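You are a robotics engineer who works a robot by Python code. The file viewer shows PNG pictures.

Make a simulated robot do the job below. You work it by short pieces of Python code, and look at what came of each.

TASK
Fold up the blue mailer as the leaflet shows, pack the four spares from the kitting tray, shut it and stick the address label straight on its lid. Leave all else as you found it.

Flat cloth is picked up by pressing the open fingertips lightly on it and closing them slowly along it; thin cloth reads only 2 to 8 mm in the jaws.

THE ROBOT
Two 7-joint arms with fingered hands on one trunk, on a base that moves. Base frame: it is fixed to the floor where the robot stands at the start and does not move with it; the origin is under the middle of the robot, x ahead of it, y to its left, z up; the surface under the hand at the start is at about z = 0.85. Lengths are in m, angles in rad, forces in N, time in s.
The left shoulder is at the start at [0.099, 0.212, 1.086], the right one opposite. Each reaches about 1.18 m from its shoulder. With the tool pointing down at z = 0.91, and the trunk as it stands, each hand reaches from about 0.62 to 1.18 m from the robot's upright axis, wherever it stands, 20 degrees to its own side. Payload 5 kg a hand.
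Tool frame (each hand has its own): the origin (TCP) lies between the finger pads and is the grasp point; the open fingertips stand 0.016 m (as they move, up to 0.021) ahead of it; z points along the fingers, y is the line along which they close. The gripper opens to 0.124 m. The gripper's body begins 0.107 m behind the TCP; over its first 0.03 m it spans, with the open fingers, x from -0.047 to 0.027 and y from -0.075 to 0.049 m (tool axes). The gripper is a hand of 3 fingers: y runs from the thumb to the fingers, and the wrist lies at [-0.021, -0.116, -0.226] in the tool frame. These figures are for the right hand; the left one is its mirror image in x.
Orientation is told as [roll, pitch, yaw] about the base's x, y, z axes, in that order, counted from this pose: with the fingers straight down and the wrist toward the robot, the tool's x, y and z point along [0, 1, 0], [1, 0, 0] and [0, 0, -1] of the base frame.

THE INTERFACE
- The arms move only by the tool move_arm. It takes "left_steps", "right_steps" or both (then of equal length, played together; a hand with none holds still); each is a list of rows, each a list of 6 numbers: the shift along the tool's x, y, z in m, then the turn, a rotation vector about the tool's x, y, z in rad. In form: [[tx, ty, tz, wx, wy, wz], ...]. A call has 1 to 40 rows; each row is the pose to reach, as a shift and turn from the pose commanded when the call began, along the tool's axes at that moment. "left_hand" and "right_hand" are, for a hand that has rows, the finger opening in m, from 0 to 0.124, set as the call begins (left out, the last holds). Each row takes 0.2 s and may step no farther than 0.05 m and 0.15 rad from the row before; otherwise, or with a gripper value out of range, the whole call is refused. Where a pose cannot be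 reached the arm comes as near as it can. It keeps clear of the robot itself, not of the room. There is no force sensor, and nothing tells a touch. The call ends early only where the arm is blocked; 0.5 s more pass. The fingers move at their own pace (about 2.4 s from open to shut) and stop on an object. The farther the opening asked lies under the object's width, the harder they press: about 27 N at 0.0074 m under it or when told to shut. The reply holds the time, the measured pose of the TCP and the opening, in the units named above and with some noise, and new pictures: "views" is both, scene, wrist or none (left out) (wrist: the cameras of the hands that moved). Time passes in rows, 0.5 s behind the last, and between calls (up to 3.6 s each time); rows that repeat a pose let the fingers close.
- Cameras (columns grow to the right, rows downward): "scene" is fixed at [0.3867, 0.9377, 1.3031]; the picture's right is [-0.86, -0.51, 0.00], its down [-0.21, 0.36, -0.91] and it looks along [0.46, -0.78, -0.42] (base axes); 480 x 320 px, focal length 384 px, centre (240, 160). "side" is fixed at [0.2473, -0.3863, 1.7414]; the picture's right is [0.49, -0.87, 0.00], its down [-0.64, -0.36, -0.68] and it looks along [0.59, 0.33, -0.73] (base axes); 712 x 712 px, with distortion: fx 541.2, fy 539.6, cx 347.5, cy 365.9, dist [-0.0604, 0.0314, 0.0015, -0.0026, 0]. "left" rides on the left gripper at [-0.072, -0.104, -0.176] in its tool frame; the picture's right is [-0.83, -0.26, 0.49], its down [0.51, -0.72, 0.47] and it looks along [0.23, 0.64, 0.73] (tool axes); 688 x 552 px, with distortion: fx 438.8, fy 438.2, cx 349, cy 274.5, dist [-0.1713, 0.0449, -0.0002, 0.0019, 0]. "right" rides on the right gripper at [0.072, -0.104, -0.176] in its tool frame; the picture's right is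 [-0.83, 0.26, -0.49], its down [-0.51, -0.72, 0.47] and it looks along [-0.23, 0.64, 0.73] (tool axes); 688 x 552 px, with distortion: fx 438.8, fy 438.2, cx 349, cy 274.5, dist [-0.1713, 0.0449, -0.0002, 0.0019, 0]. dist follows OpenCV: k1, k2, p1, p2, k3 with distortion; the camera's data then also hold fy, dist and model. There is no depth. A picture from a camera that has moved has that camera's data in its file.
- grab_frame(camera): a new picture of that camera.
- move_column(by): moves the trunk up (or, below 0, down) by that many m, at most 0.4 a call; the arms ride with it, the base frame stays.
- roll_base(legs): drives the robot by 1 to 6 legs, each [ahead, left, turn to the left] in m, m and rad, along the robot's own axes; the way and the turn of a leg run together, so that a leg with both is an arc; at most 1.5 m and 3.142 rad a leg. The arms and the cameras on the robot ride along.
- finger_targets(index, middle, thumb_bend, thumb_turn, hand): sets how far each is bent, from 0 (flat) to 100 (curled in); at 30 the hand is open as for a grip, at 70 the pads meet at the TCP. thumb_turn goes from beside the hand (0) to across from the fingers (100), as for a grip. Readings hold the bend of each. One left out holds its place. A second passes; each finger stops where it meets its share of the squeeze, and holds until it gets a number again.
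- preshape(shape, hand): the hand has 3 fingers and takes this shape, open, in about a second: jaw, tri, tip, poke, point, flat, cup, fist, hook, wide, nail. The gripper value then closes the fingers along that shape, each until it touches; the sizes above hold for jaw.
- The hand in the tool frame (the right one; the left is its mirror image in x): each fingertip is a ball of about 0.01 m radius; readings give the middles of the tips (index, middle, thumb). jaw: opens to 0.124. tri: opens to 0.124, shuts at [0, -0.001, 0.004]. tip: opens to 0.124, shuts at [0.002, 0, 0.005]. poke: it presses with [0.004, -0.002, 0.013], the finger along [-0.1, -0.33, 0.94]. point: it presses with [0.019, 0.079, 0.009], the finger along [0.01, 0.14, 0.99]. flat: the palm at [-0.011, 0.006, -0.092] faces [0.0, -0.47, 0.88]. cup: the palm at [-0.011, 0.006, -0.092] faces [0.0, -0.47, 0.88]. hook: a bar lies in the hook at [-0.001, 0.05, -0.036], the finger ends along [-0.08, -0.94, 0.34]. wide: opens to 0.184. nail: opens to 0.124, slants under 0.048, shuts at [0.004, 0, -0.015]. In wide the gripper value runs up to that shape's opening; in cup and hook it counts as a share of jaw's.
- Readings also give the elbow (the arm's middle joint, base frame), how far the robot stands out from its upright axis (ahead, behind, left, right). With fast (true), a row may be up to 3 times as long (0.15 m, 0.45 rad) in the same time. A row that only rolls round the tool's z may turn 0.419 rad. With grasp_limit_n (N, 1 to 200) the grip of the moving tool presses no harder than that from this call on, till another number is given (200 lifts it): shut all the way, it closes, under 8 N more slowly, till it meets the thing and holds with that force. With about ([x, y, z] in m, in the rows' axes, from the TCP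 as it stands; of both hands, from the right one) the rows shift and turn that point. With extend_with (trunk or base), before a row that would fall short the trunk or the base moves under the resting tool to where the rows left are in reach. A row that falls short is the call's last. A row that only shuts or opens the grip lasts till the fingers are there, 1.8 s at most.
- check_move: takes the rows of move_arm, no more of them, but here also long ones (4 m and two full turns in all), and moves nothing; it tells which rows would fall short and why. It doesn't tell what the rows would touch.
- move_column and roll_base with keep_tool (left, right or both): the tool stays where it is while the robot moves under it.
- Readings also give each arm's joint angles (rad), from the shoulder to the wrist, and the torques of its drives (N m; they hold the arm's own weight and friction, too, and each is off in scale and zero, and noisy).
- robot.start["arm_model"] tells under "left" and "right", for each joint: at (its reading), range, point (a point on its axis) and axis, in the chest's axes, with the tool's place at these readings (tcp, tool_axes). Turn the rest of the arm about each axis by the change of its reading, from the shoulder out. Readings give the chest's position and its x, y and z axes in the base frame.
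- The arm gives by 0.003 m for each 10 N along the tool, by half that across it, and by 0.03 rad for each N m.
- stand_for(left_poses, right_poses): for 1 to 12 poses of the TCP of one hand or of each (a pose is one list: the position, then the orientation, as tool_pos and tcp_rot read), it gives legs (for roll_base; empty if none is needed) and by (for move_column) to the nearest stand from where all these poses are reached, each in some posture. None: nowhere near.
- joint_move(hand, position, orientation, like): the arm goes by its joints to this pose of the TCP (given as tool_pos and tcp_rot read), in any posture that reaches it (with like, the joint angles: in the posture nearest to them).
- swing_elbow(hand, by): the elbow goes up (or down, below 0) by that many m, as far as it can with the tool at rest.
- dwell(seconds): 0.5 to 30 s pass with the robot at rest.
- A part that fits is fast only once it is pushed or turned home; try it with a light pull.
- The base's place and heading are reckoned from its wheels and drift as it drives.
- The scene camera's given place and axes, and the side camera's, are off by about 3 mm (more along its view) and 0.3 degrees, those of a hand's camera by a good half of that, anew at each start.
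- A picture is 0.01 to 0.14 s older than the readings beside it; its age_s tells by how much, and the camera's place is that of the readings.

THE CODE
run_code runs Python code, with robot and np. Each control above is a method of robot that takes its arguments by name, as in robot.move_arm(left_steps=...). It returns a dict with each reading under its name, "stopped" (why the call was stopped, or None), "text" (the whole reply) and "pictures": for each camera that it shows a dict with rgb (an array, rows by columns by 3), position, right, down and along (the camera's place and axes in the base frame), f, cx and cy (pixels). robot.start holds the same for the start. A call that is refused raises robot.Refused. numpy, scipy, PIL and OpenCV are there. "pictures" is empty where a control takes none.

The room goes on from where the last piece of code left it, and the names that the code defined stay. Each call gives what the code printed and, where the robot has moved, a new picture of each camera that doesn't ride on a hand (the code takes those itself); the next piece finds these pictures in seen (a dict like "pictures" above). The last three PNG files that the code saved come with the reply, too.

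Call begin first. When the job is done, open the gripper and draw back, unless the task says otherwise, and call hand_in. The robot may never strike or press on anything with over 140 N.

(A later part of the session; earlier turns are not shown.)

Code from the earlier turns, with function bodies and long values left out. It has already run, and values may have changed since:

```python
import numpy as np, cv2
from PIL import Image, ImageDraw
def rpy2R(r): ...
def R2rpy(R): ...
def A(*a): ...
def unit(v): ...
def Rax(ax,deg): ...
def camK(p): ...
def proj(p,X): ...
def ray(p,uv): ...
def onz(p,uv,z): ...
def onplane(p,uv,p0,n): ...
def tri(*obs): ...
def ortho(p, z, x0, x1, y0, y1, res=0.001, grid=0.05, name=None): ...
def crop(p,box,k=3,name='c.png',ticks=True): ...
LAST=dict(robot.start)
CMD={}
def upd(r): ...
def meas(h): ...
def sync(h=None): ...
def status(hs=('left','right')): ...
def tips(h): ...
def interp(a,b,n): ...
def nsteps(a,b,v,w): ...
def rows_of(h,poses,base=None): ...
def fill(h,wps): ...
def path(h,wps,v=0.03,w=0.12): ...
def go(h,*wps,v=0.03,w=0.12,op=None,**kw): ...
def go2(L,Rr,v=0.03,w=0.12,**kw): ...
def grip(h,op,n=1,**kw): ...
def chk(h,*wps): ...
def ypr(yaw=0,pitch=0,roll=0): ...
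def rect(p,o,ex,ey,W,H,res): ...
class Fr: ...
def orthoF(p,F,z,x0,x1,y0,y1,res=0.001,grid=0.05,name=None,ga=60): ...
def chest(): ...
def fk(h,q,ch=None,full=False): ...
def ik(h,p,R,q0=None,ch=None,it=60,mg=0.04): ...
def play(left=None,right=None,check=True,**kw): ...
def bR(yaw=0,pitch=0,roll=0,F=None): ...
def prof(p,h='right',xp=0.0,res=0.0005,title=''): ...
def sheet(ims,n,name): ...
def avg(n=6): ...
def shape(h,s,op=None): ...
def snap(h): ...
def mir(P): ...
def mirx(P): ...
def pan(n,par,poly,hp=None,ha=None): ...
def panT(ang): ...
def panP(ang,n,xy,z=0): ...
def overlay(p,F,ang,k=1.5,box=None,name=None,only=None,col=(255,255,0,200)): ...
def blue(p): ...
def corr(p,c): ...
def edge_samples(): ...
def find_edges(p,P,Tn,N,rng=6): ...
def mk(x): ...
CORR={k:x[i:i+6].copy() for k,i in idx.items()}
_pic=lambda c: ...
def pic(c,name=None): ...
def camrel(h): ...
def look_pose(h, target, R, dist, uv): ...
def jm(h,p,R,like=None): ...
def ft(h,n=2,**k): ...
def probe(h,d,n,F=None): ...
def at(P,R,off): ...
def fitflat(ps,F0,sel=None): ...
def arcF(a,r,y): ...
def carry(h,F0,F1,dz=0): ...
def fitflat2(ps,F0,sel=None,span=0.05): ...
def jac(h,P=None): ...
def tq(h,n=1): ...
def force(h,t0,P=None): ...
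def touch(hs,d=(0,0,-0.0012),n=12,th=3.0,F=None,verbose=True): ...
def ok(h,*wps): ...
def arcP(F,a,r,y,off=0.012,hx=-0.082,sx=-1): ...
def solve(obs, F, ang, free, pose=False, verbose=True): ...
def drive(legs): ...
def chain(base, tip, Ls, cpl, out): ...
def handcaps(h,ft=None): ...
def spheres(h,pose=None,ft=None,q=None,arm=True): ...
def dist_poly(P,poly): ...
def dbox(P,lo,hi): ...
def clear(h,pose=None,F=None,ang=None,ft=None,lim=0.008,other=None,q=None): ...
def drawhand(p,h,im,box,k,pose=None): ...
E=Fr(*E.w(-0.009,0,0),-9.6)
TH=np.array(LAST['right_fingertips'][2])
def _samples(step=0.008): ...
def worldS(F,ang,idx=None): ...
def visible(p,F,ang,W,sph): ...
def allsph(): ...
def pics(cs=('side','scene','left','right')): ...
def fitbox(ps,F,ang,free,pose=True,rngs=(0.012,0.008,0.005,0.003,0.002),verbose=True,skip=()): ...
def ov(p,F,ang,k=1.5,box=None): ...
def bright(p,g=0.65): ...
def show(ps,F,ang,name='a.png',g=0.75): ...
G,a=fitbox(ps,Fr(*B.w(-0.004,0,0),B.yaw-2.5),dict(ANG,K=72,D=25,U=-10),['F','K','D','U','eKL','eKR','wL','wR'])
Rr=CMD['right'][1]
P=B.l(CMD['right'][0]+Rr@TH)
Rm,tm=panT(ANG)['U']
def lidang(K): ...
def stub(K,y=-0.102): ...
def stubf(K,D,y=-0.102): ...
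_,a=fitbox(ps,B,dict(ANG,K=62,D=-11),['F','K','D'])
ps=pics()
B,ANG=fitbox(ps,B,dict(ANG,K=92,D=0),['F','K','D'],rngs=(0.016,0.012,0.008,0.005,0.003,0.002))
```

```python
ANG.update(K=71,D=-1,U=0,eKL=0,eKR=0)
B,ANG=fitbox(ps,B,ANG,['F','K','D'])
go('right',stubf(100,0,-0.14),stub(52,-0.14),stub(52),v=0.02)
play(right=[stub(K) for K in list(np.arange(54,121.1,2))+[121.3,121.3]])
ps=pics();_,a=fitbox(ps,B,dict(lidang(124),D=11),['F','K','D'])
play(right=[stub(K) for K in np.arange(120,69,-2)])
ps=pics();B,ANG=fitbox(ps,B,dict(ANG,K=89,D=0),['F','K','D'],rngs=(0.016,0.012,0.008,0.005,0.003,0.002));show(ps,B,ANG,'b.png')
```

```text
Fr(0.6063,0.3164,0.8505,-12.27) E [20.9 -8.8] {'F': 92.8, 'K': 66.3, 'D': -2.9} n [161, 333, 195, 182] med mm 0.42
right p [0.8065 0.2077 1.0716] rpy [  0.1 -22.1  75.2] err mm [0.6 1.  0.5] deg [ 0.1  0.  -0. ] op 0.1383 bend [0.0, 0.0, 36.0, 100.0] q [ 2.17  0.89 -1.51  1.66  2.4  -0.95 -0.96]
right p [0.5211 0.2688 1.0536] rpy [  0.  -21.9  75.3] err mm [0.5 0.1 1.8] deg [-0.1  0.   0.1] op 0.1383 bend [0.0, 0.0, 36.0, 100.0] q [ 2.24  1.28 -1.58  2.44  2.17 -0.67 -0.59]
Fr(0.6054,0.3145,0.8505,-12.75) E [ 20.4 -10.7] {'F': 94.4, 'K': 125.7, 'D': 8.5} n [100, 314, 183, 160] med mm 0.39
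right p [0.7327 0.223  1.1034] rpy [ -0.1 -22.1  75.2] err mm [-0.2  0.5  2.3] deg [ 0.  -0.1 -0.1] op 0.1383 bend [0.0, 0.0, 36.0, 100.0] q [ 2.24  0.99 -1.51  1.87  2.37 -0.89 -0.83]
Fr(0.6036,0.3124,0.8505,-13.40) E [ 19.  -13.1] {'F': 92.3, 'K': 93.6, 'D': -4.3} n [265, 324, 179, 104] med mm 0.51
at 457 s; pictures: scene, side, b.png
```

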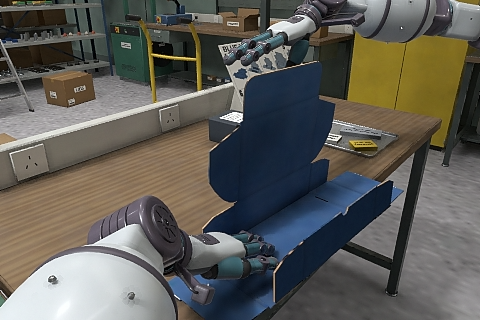

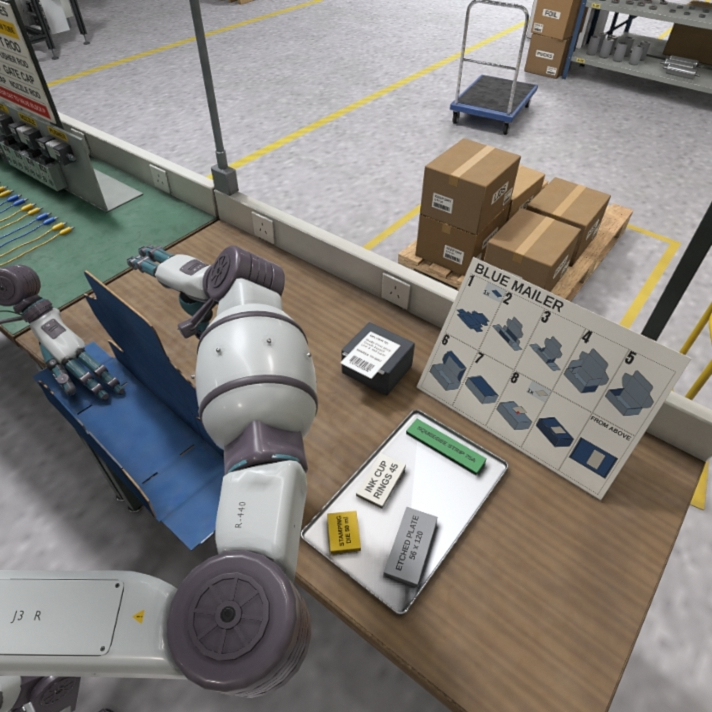

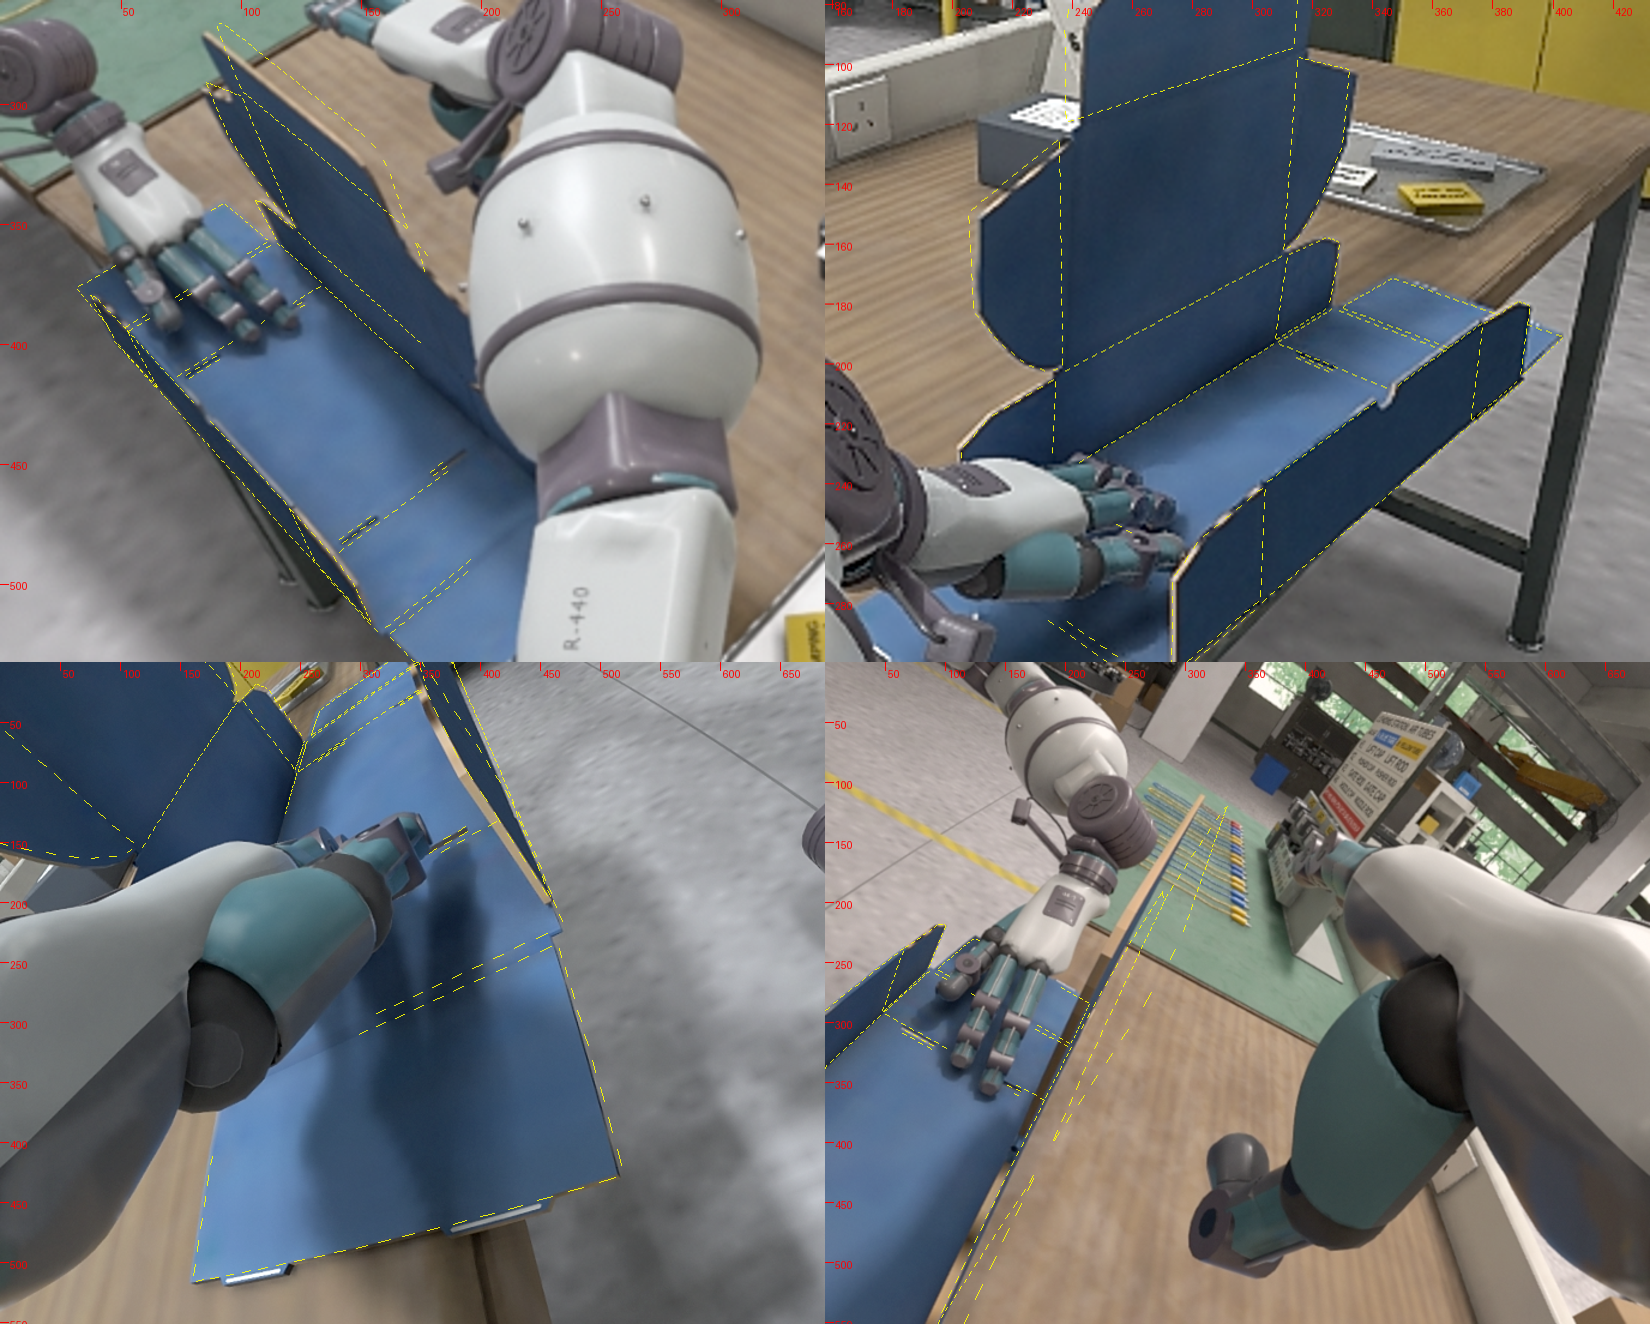

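```python
ANG.update(K=93,D=-1.5)
go('right',CMD['right'][0]+B.R@A(0,-0.10,0),(B.w(0.0,-0.33,0.2),bR(75,-5,F=B)))
go('left',CMD['left'][0]+A(0,0,0.03),CMD['left'][0]+B.R@A(-0.01,0.15,0.10),v=0.01)
drive([[-0.16,0,0]])
def longidx(h):
    ft(h,n=3,index=0,middle=100,thumb_bend=30,thumb_turn=0);upd(robot.dwell(seconds=1.5));print(h,LAST[h+'_fingertips'],LAST[h+'_bend'])
longidx('left');longidx('right')
ps=pics();B,ANG=fitbox(ps,B,ANG,['F','K','D']);show(ps,B,ANG,'b.png')
for p in ps: fitbox([p],B,ANG,[])
```

```text
right p [ 0.5262 -0.0075  1.0513] rpy [ 0.  -5.2 61.4] err mm [-1.   1.1  0.8] deg [ 0.2 -0.1 -0.2] op 0.1383 bend [0.0, 0.0, 36.0, 100.0] q [ 2.21  1.59 -1.45  2.16  2.17 -1.18 -0.74]
left p [0.6821 0.6853 0.9129] rpy [  0.2  -5.  -94.5] err mm [ 0.6  0.2 -2.6] deg [-0.1 -0.2  0.2] op 0.1189 bend [0.0, 0.0, 71.0, 0.0] q [ 1.32  1.53 -0.86  2.07  2.14 -1.1  -1.1 ]
[-0.059, 0.4674, -0.202] None [0.592, 0.279, 0.769, 0.77]
left [[-0.016, 0.1192, -0.0306], [0.0133, -0.026, -0.0382], [-0.134, -0.035, -0.0985]] [0.0, 88.0, 29.0, 1.0]
left [[-0.016, 0.1192, -0.0306], [0.0139, -0.0174, -0.0611], [-0.134, -0.035, -0.0985]] [0.0, 96.0, 29.0, 1.0]
right [[0.0159, 0.1178, -0.0298], [-0.014, -0.0242, -0.0445], [0.0989, -0.0643, -0.0337]] [0.0, 90.0, 33.0, 42.0]
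right [[0.0159, 0.1178, -0.0298], [-0.0137, -0.0126, -0.0664], [0.1299, -0.0429, -0.08]] [0.0, 98.0, 30.0, 11.0]
Fr(0.6028,0.3118,0.8505,-12.97) E [ 18.2 -13.8] {'F': 92.7, 'K': 90.7, 'D': 2.5} n [358, 359, 154, 179] med mm 0.56
Fr(0.6019,0.3111,0.8505,-13.05) E [ 17.5 -14.7] {} n [358] med mm 0.33
Fr(0.6022,0.3123,0.8505,-12.96) E [ 17.5 -13.4] {} n [359] med mm 0.55
Fr(0.6048,0.3131,0.8505,-12.69) E [ 20.  -12.3] {} n [152] med mm 0.31
Fr(0.6055,0.3137,0.8505,-12.96) E [ 20.6 -11.6] {} n [179] med mm 0.32
at 479 s; pictures: scene, side, b.png
```

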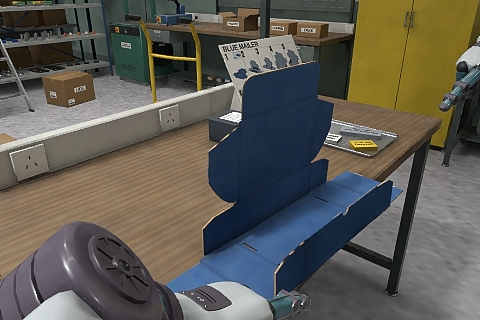

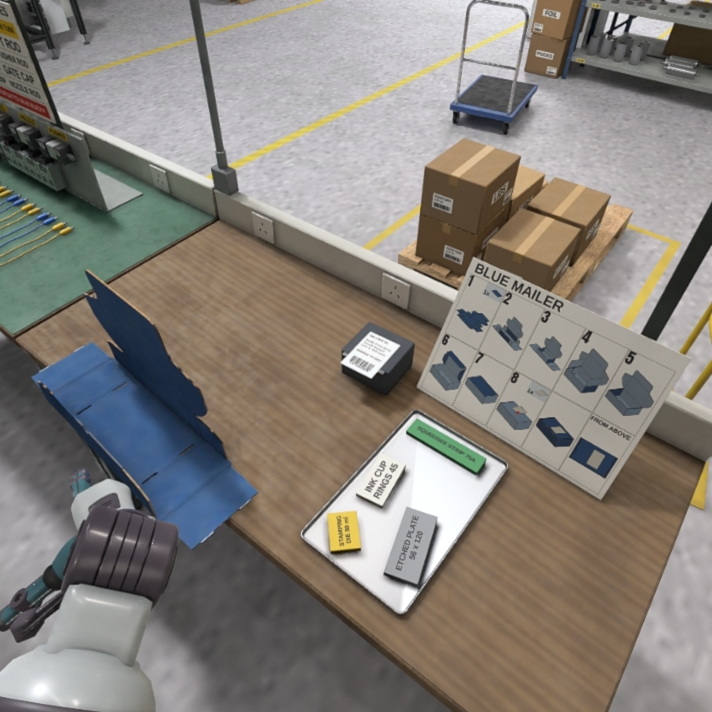

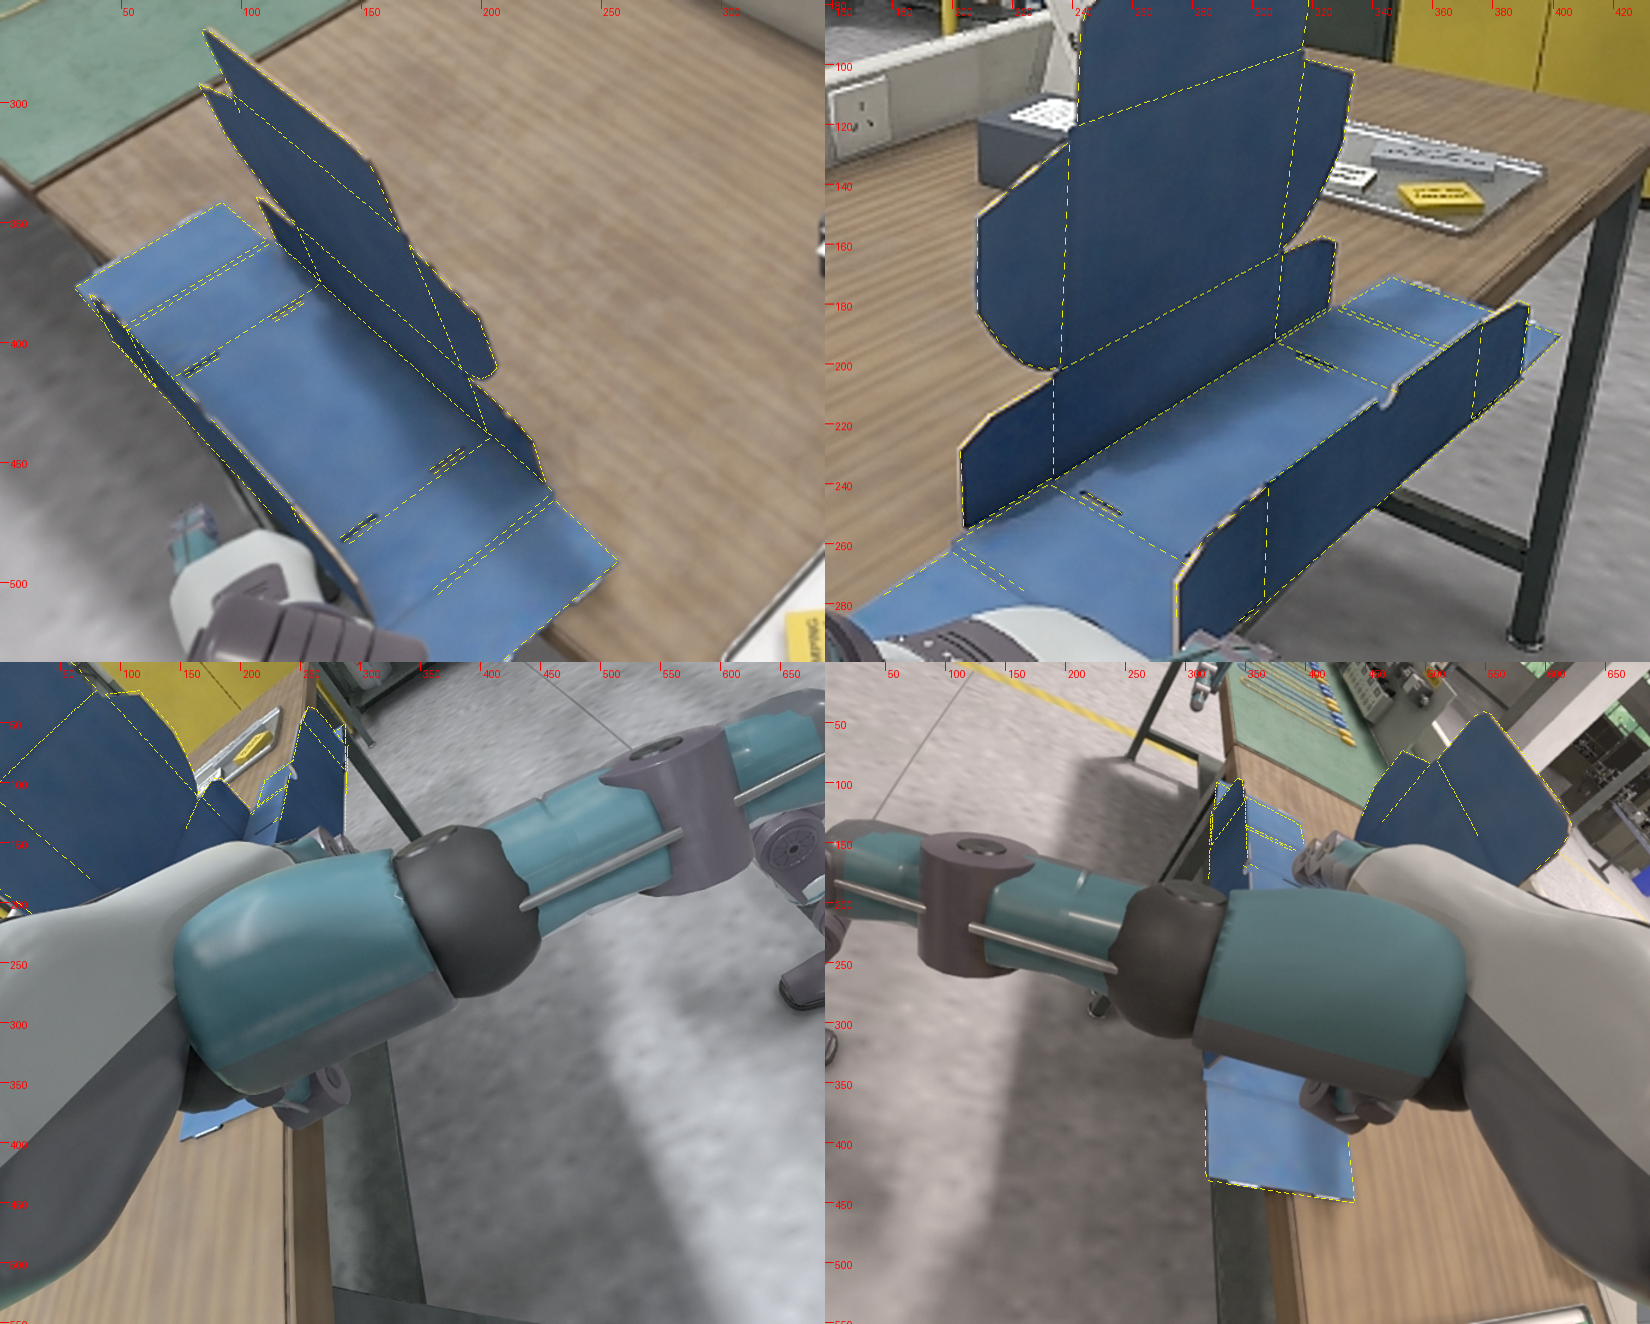

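```python
OFFW=A(0.0032,0.0016,0)
def pic(c,name=None):
    p=corr(_pic(c),CORR[c]); p['hand']=c
    if c in('side','scene'): p['position']=p['position']+OFFW
    if name: Image.fromarray(p['rgb']).save(name)
    return p
E=Fr(*(E.o+OFFW),E.yaw)
def settle(h,n=8):
    for i in range(n):
        f0=np.array(LAST[h+'_fingertips']);upd(robot.dwell(seconds=0.5))
        if np.abs(np.array(LAST[h+'_fingertips'])-f0).max()<0.0004: break
def longidx(h):
    shape(h,'poke');settle(h);upd(robot.finger_targets(hand=h,index=0));settle(h);print(h,LAST[h+'_fingertips'],LAST[h+'_bend'])
    return np.array(LAST[h+'_fingertips'][0])
LI={h:longidx(h) for h in('left','right')}
ps=pics();B,ANG=fitbox(ps,Fr(*(B.o+A(0.002,0.001,0)),B.yaw),ANG,['F','K','D'])
def pushpose(h,F,x,z=0.016,y=0.10):
    sg=1 if h=='left' else -1
    return at(F.w(x,sg*y,z),bR(-sg*60,0,F=F),LI[h])
for h in('left','right'):
    for x in(-0.12,-0.096): print(h,clear(h,pushpose(h,B,x),B,ANG),ok(h,pushpose(h,B,x)))
```

```text
left [[-0.0121, 0.0729, 0.0034], [0.0129, -0.0038, -0.0573], [-0.0081, -0.0036, -0.0502]] [30.0, 93.0, 100.0, 100.0]
right [[0.0163, 0.1191, -0.0304], [-0.0125, -0.0049, -0.0556], [0.0087, -0.0026, -0.0501]] [0.0, 93.0, 100.0, 100.0]
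Fr(0.6051,0.3134,0.8505,-13.00) E [ 17.4 -14. ] {'F': 92.8, 'K': 90.7, 'D': 2.4} n [360, 358, 176, 240] med mm 0.43
left F:i3 8 OK
left F:i1 1,i2 -11,i3 -11,m1 4,m2 5 | eFL:m1 -4,m2 -3 OK
right  OK
right F:i2 8,i3 3 OK
at 494 s; pictures: scene, side
```

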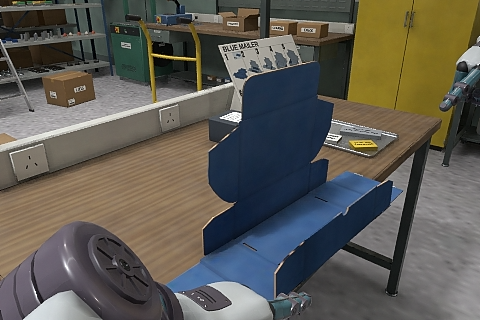

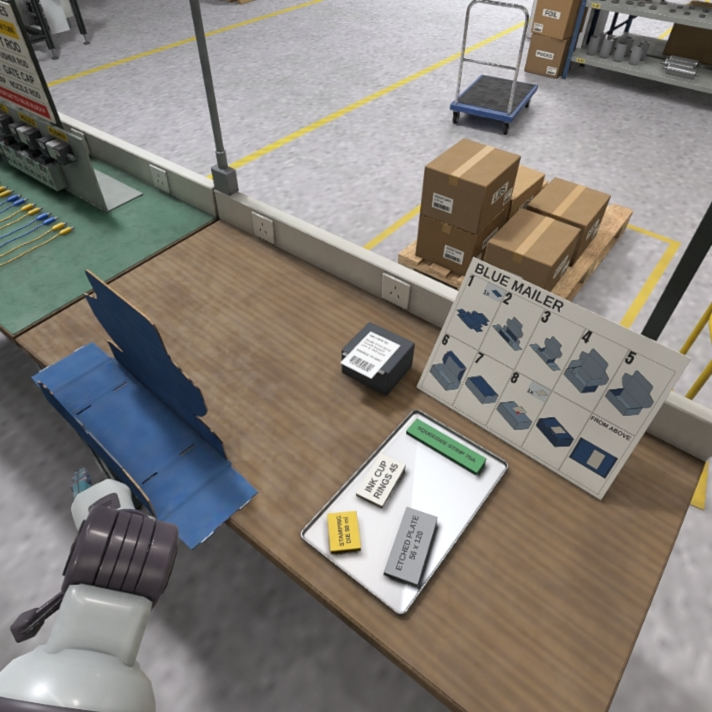

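```python
upd(robot.dwell(seconds=1.5));print(LAST['left_fingertips'],LAST['left_bend'])
if LAST['left_bend'][0]>3: upd(robot.finger_targets(hand='left',index=0));upd(robot.dwell(seconds=2));print(LAST['left_fingertips'],LAST['left_bend'])
LI['left']=np.array(LAST['left_fingertips'][0])
assert LI['left'][1]>0.11
B1=Fr(*E.w(0.043,-0.014,0),-9.6)
go2([pushpose('left',B,-0.14,0.07),pushpose('left',B,-0.125)],[pushpose('right',B,-0.14,0.12),pushpose('right',B,-0.125)])
go2([pushpose('left',B,-0.097),pushpose('left',B1,-0.095)],[pushpose('right',B,-0.097),pushpose('right',B1,-0.095)],v=0.004,w=0.02)
go2([pushpose('left',B1,-0.125)],[pushpose('right',B1,-0.125)],v=0.01)
ps=pics();B,ANG=fitbox(ps,B1,ANG,['F','K','D']);show(ps,B,ANG,'b.png')
```

```text
[[-0.0161, 0.1208, -0.0318], [0.0129, -0.0038, -0.0573], [-0.0081, -0.0036, -0.0502]] [0.0, 93.0, 100.0, 100.0]
left p [0.4841 0.561  0.8345] rpy [ -0.2   0.  -73.2] err mm [-1.8  1.8 -0.2] deg [-0.1  0.2 -0.2] op 0.1109 bend [0.0, 93.0, 100.0, 100.0] q [ 1.26  1.28 -0.96  2.34  1.34 -0.92 -0.12]
right p [0.3933 0.1453 0.8363] rpy [-0.1 -0.1 47.2] err mm [ 1.8 -0.6  0.2] deg [-0.  -0.1  0.2] op 0.109 bend [0.0, 93.0, 100.0, 100.0] q [ 1.88  1.4  -1.65  2.36  1.35 -0.74 -0.04]
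left p [0.5252 0.5437 0.8358] rpy [  0.    0.1 -69.8] err mm [-1.2  1.3  1.1] deg [ 0.1  0.  -0.2] op 0.1095 bend [0.0, 93.0, 100.0, 100.0] q [ 1.3   1.2  -0.95  2.26  1.3  -0.98 -0.07]
right p [0.4574 0.1255 0.835 ] rpy [-0.1 -0.1 50.5] err mm [ 0.7  1.3 -1.1] deg [ 0.  -0.1  0.1] op 0.112 bend [0.0, 93.0, 100.0, 100.0] q [ 1.88  1.3  -1.6   2.18  1.52 -0.77 -0.25]
left p [0.4953 0.548  0.8357] rpy [  0.    0.1 -69.8] err mm [-1.5  0.6  1. ] deg [ 0.1  0.  -0.2] op 0.1094 bend [0.0, 93.0, 100.0, 100.0] q [ 1.26  1.24 -0.95  2.33  1.27 -0.96 -0.03]
right p [0.4259 0.13   0.8359] rpy [-0.2 -0.2 50.4] err mm [-1.2  0.8 -0.2] deg [ 0.  -0.2  0. ] op 0.1089 bend [0.0, 93.0, 100.0, 100.0] q [ 1.86  1.35 -1.6   2.26  1.48 -0.76 -0.22]
Fr(0.6276,0.3086,0.8505,-8.34) E [ 40.4 -14.9] {'F': 92.7, 'K': 89.6, 'D': 2.3} n [426, 310, 53, 53] med mm 0.46
at 503 s; pictures: scene, side, b.png
```

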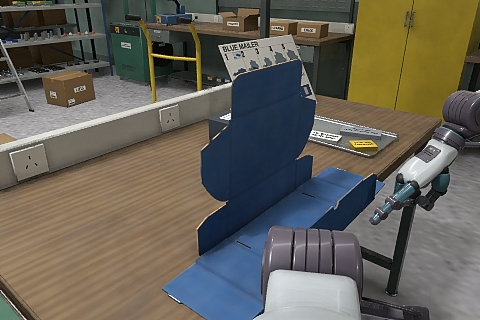

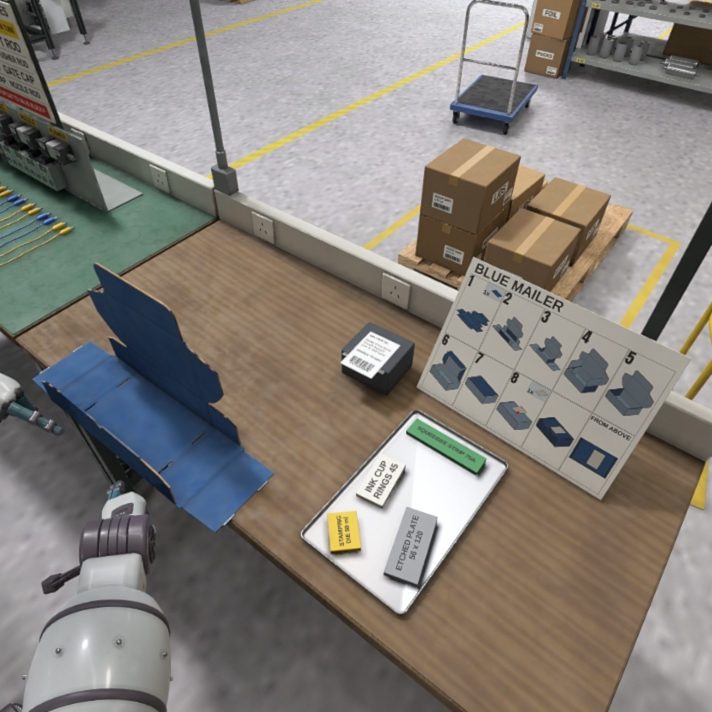

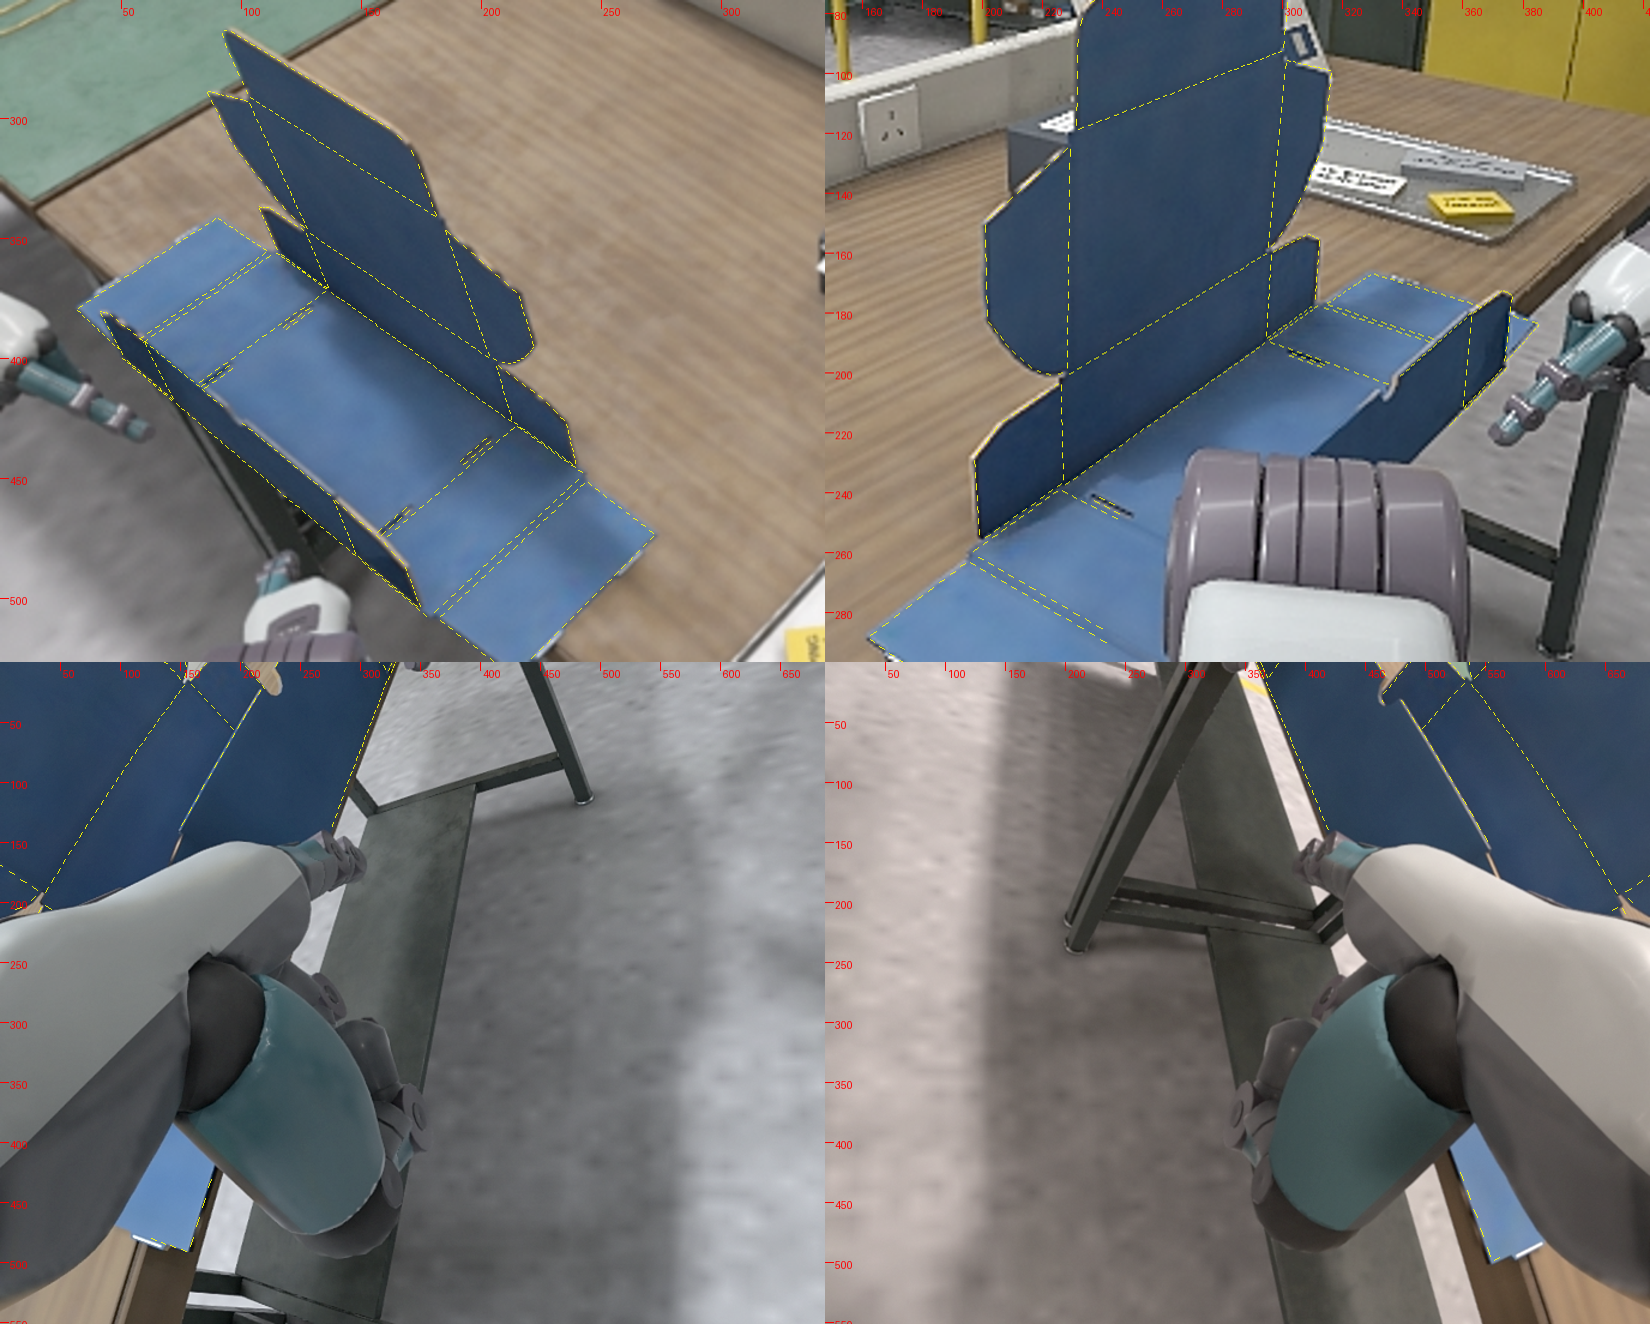

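```python
SG={'left':1,'right':-1};OT={'left':'right','right':'left'};SD={'left':'L','right':'R'}
def widehold(h,x=0.015,y=0.10,yaw=78,th=9):
    sg=SG[h];f=np.array(LAST[h+'_fingertips']);mid=(f[:2].mean(0)+f[2])/2;R_=bR(-sg*yaw,0,F=B)
    w=at(B.w(x,sg*y,0.018),R_,mid);print('hold',clear(h,w,B,ANG))
    go(h,at(B.w(x-0.01,sg*y,0.13),R_,mid),at(B.w(x,sg*y,0.06),R_,mid),w,v=0.02,quiet=True)
    touch([h],d=(0,0,-0.0015),th=th,F=B,verbose=False)
def earpose(h,sx,a,r=0.058,z=0.022,yaw=None,off=0.0125):
    sg=SG[h];t=np.radians(a)
    d=A(-sx*np.sin(t),sg*np.cos(t),0);n=A(sx*np.cos(t),sg*np.sin(t),0)
    yaw=yaw if yaw is not None else (80 if sx<0 else 95)
    return at(B.w(A(sx*0.082,sg*0.1245,z)+r*d+off*n),bR(-sg*yaw,0,F=B),LI[h])
go('left',(B.w(-0.12,0.28,0.13),bR(-70,0,F=B)),(B.w(-0.02,0.28,0.16),bR(-78,0,F=B)))
shape('left','wide');settle('left');upd(robot.dwell(seconds=1));print(LAST['left_fingertips'])
widehold('left')
osp=spheres('left')
for sx,nm in((-1,'eFR'),(1,'eKR')):
    for a in(-15,0,30,60,90,110,130):
        print(nm,a,clear('right',earpose('right',sx,a),B,dict(ANG,**{nm:max(a,0)},**({'eFR':90} if sx>0 else {})),other=osp,lim=0.006),ok('right',earpose('right',sx,a)))
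```

```text
left p [0.6482 0.5897 1.0112] rpy [ -0.2  -0.2 -86.6] err mm [-0.3  1.1  0.7] deg [-0.2  0.2 -0.2] op 0.1094 bend [0.0, 93.0, 100.0, 100.0] q [ 1.62  1.06 -0.81  1.87  1.8  -1.4  -0.58]
[[-0.0081, 0.1011, -0.0192], [0.0164, 0.1022, -0.0178], [0.0012, -0.1033, -0.0193]]
hold table:m3 7,t3 8 | base:i3 6,m3 5 | SL:t3 6
left touch tips [[24.2, -2.0, 12.2], [47.8, 1.2, 12.2], [-9.6, 200.2, 10.8]]
eFR -15  OK
eFR 0 eFR:i2 3,i3 2 OK
eFR 30 eFR:i3 2 OK
eFR 60 eFR:i3 1 OK
eFR 90 eFR:i3 1 OK
eFR 110 eFR:i3 0 OK
eFR 130 eFR:i3 -0 OK
eKR -15  OK
eKR 0 eKR:i2 2,i3 0 OK
eKR 30 eKR:i3 0 OK
eKR 60 eKR:i3 1 OK
eKR 90 eKR:i3 1 OK
eKR 110 eKR:i3 1 OK
eKR 130 eKR:i3 1 OK
at 518 s; pictures: scene, side
```

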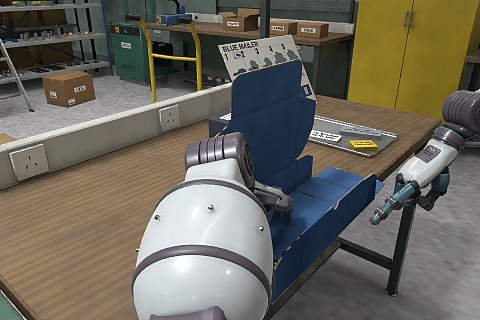

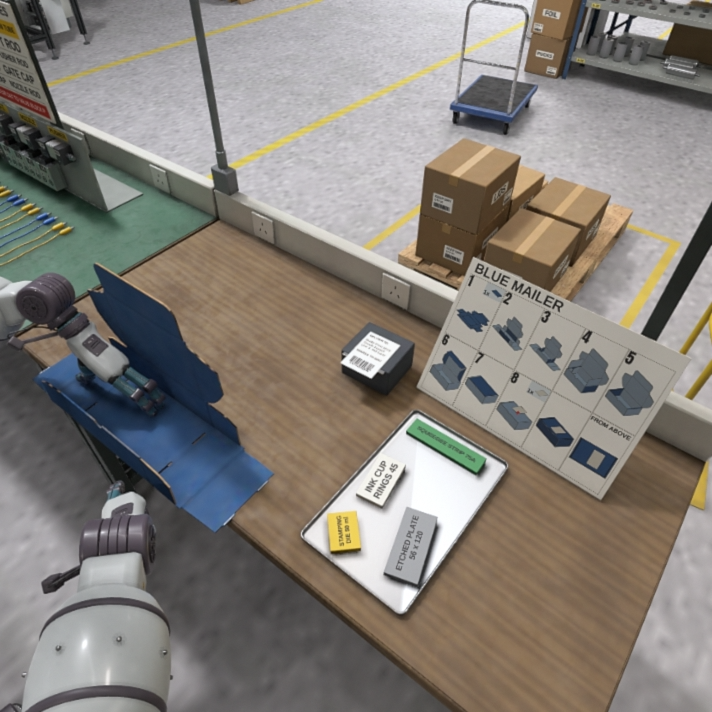

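```python
def ear(h,sx,amax,a0=-15,back=70):
    play(**{h:[earpose(h,sx,a) for a in list(np.arange(a0,amax,5))+[amax,amax]]},quiet=True)
    nm=('eF' if sx<0 else 'eK')+SD[h]
    ps=pics();G,a=fitbox(ps,B,dict(ANG,**{nm:amax-2}),['F','K',nm])
    play(**{h:[earpose(h,sx,a) for a in np.arange(amax-5,back-1,-5)]},quiet=True)
    return ps,G,a
w=earpose('right',-1,-15)
go('right',(w[0]+B.R@A(-0.02,0,0.0),w[1]),w,quiet=True)
ps1,G,a=ear('right',-1,128)
show(ps1,G,a,'a.png')
go('right',CMD['right'][0]+B.R@A(0.0,-0.07,0.03),quiet=True)
ps=pics();B,ANG=fitbox(ps,G,dict(ANG,eFR=90),['F','K','D','eFR'],rngs=(0.016,0.012,0.008,0.005,0.003,0.002));show(ps,B,ANG,'b.png')
```

```text
Fr(0.6282,0.3070,0.8505,-7.93) E [ 41.2 -16.5] {'F': 86.7, 'K': 89.4, 'eFR': 132.0} n [297, 231, 113, 117] med mm 0.55
Fr(0.6284,0.3072,0.8505,-7.93) E [ 41.4 -16.2] {'F': 84.5, 'K': 89.3, 'D': 2.4, 'eFR': 91.1} n [354, 249, 114, 136] med mm 0.48
at 530 s; pictures: scene, side, a.png, b.png
```

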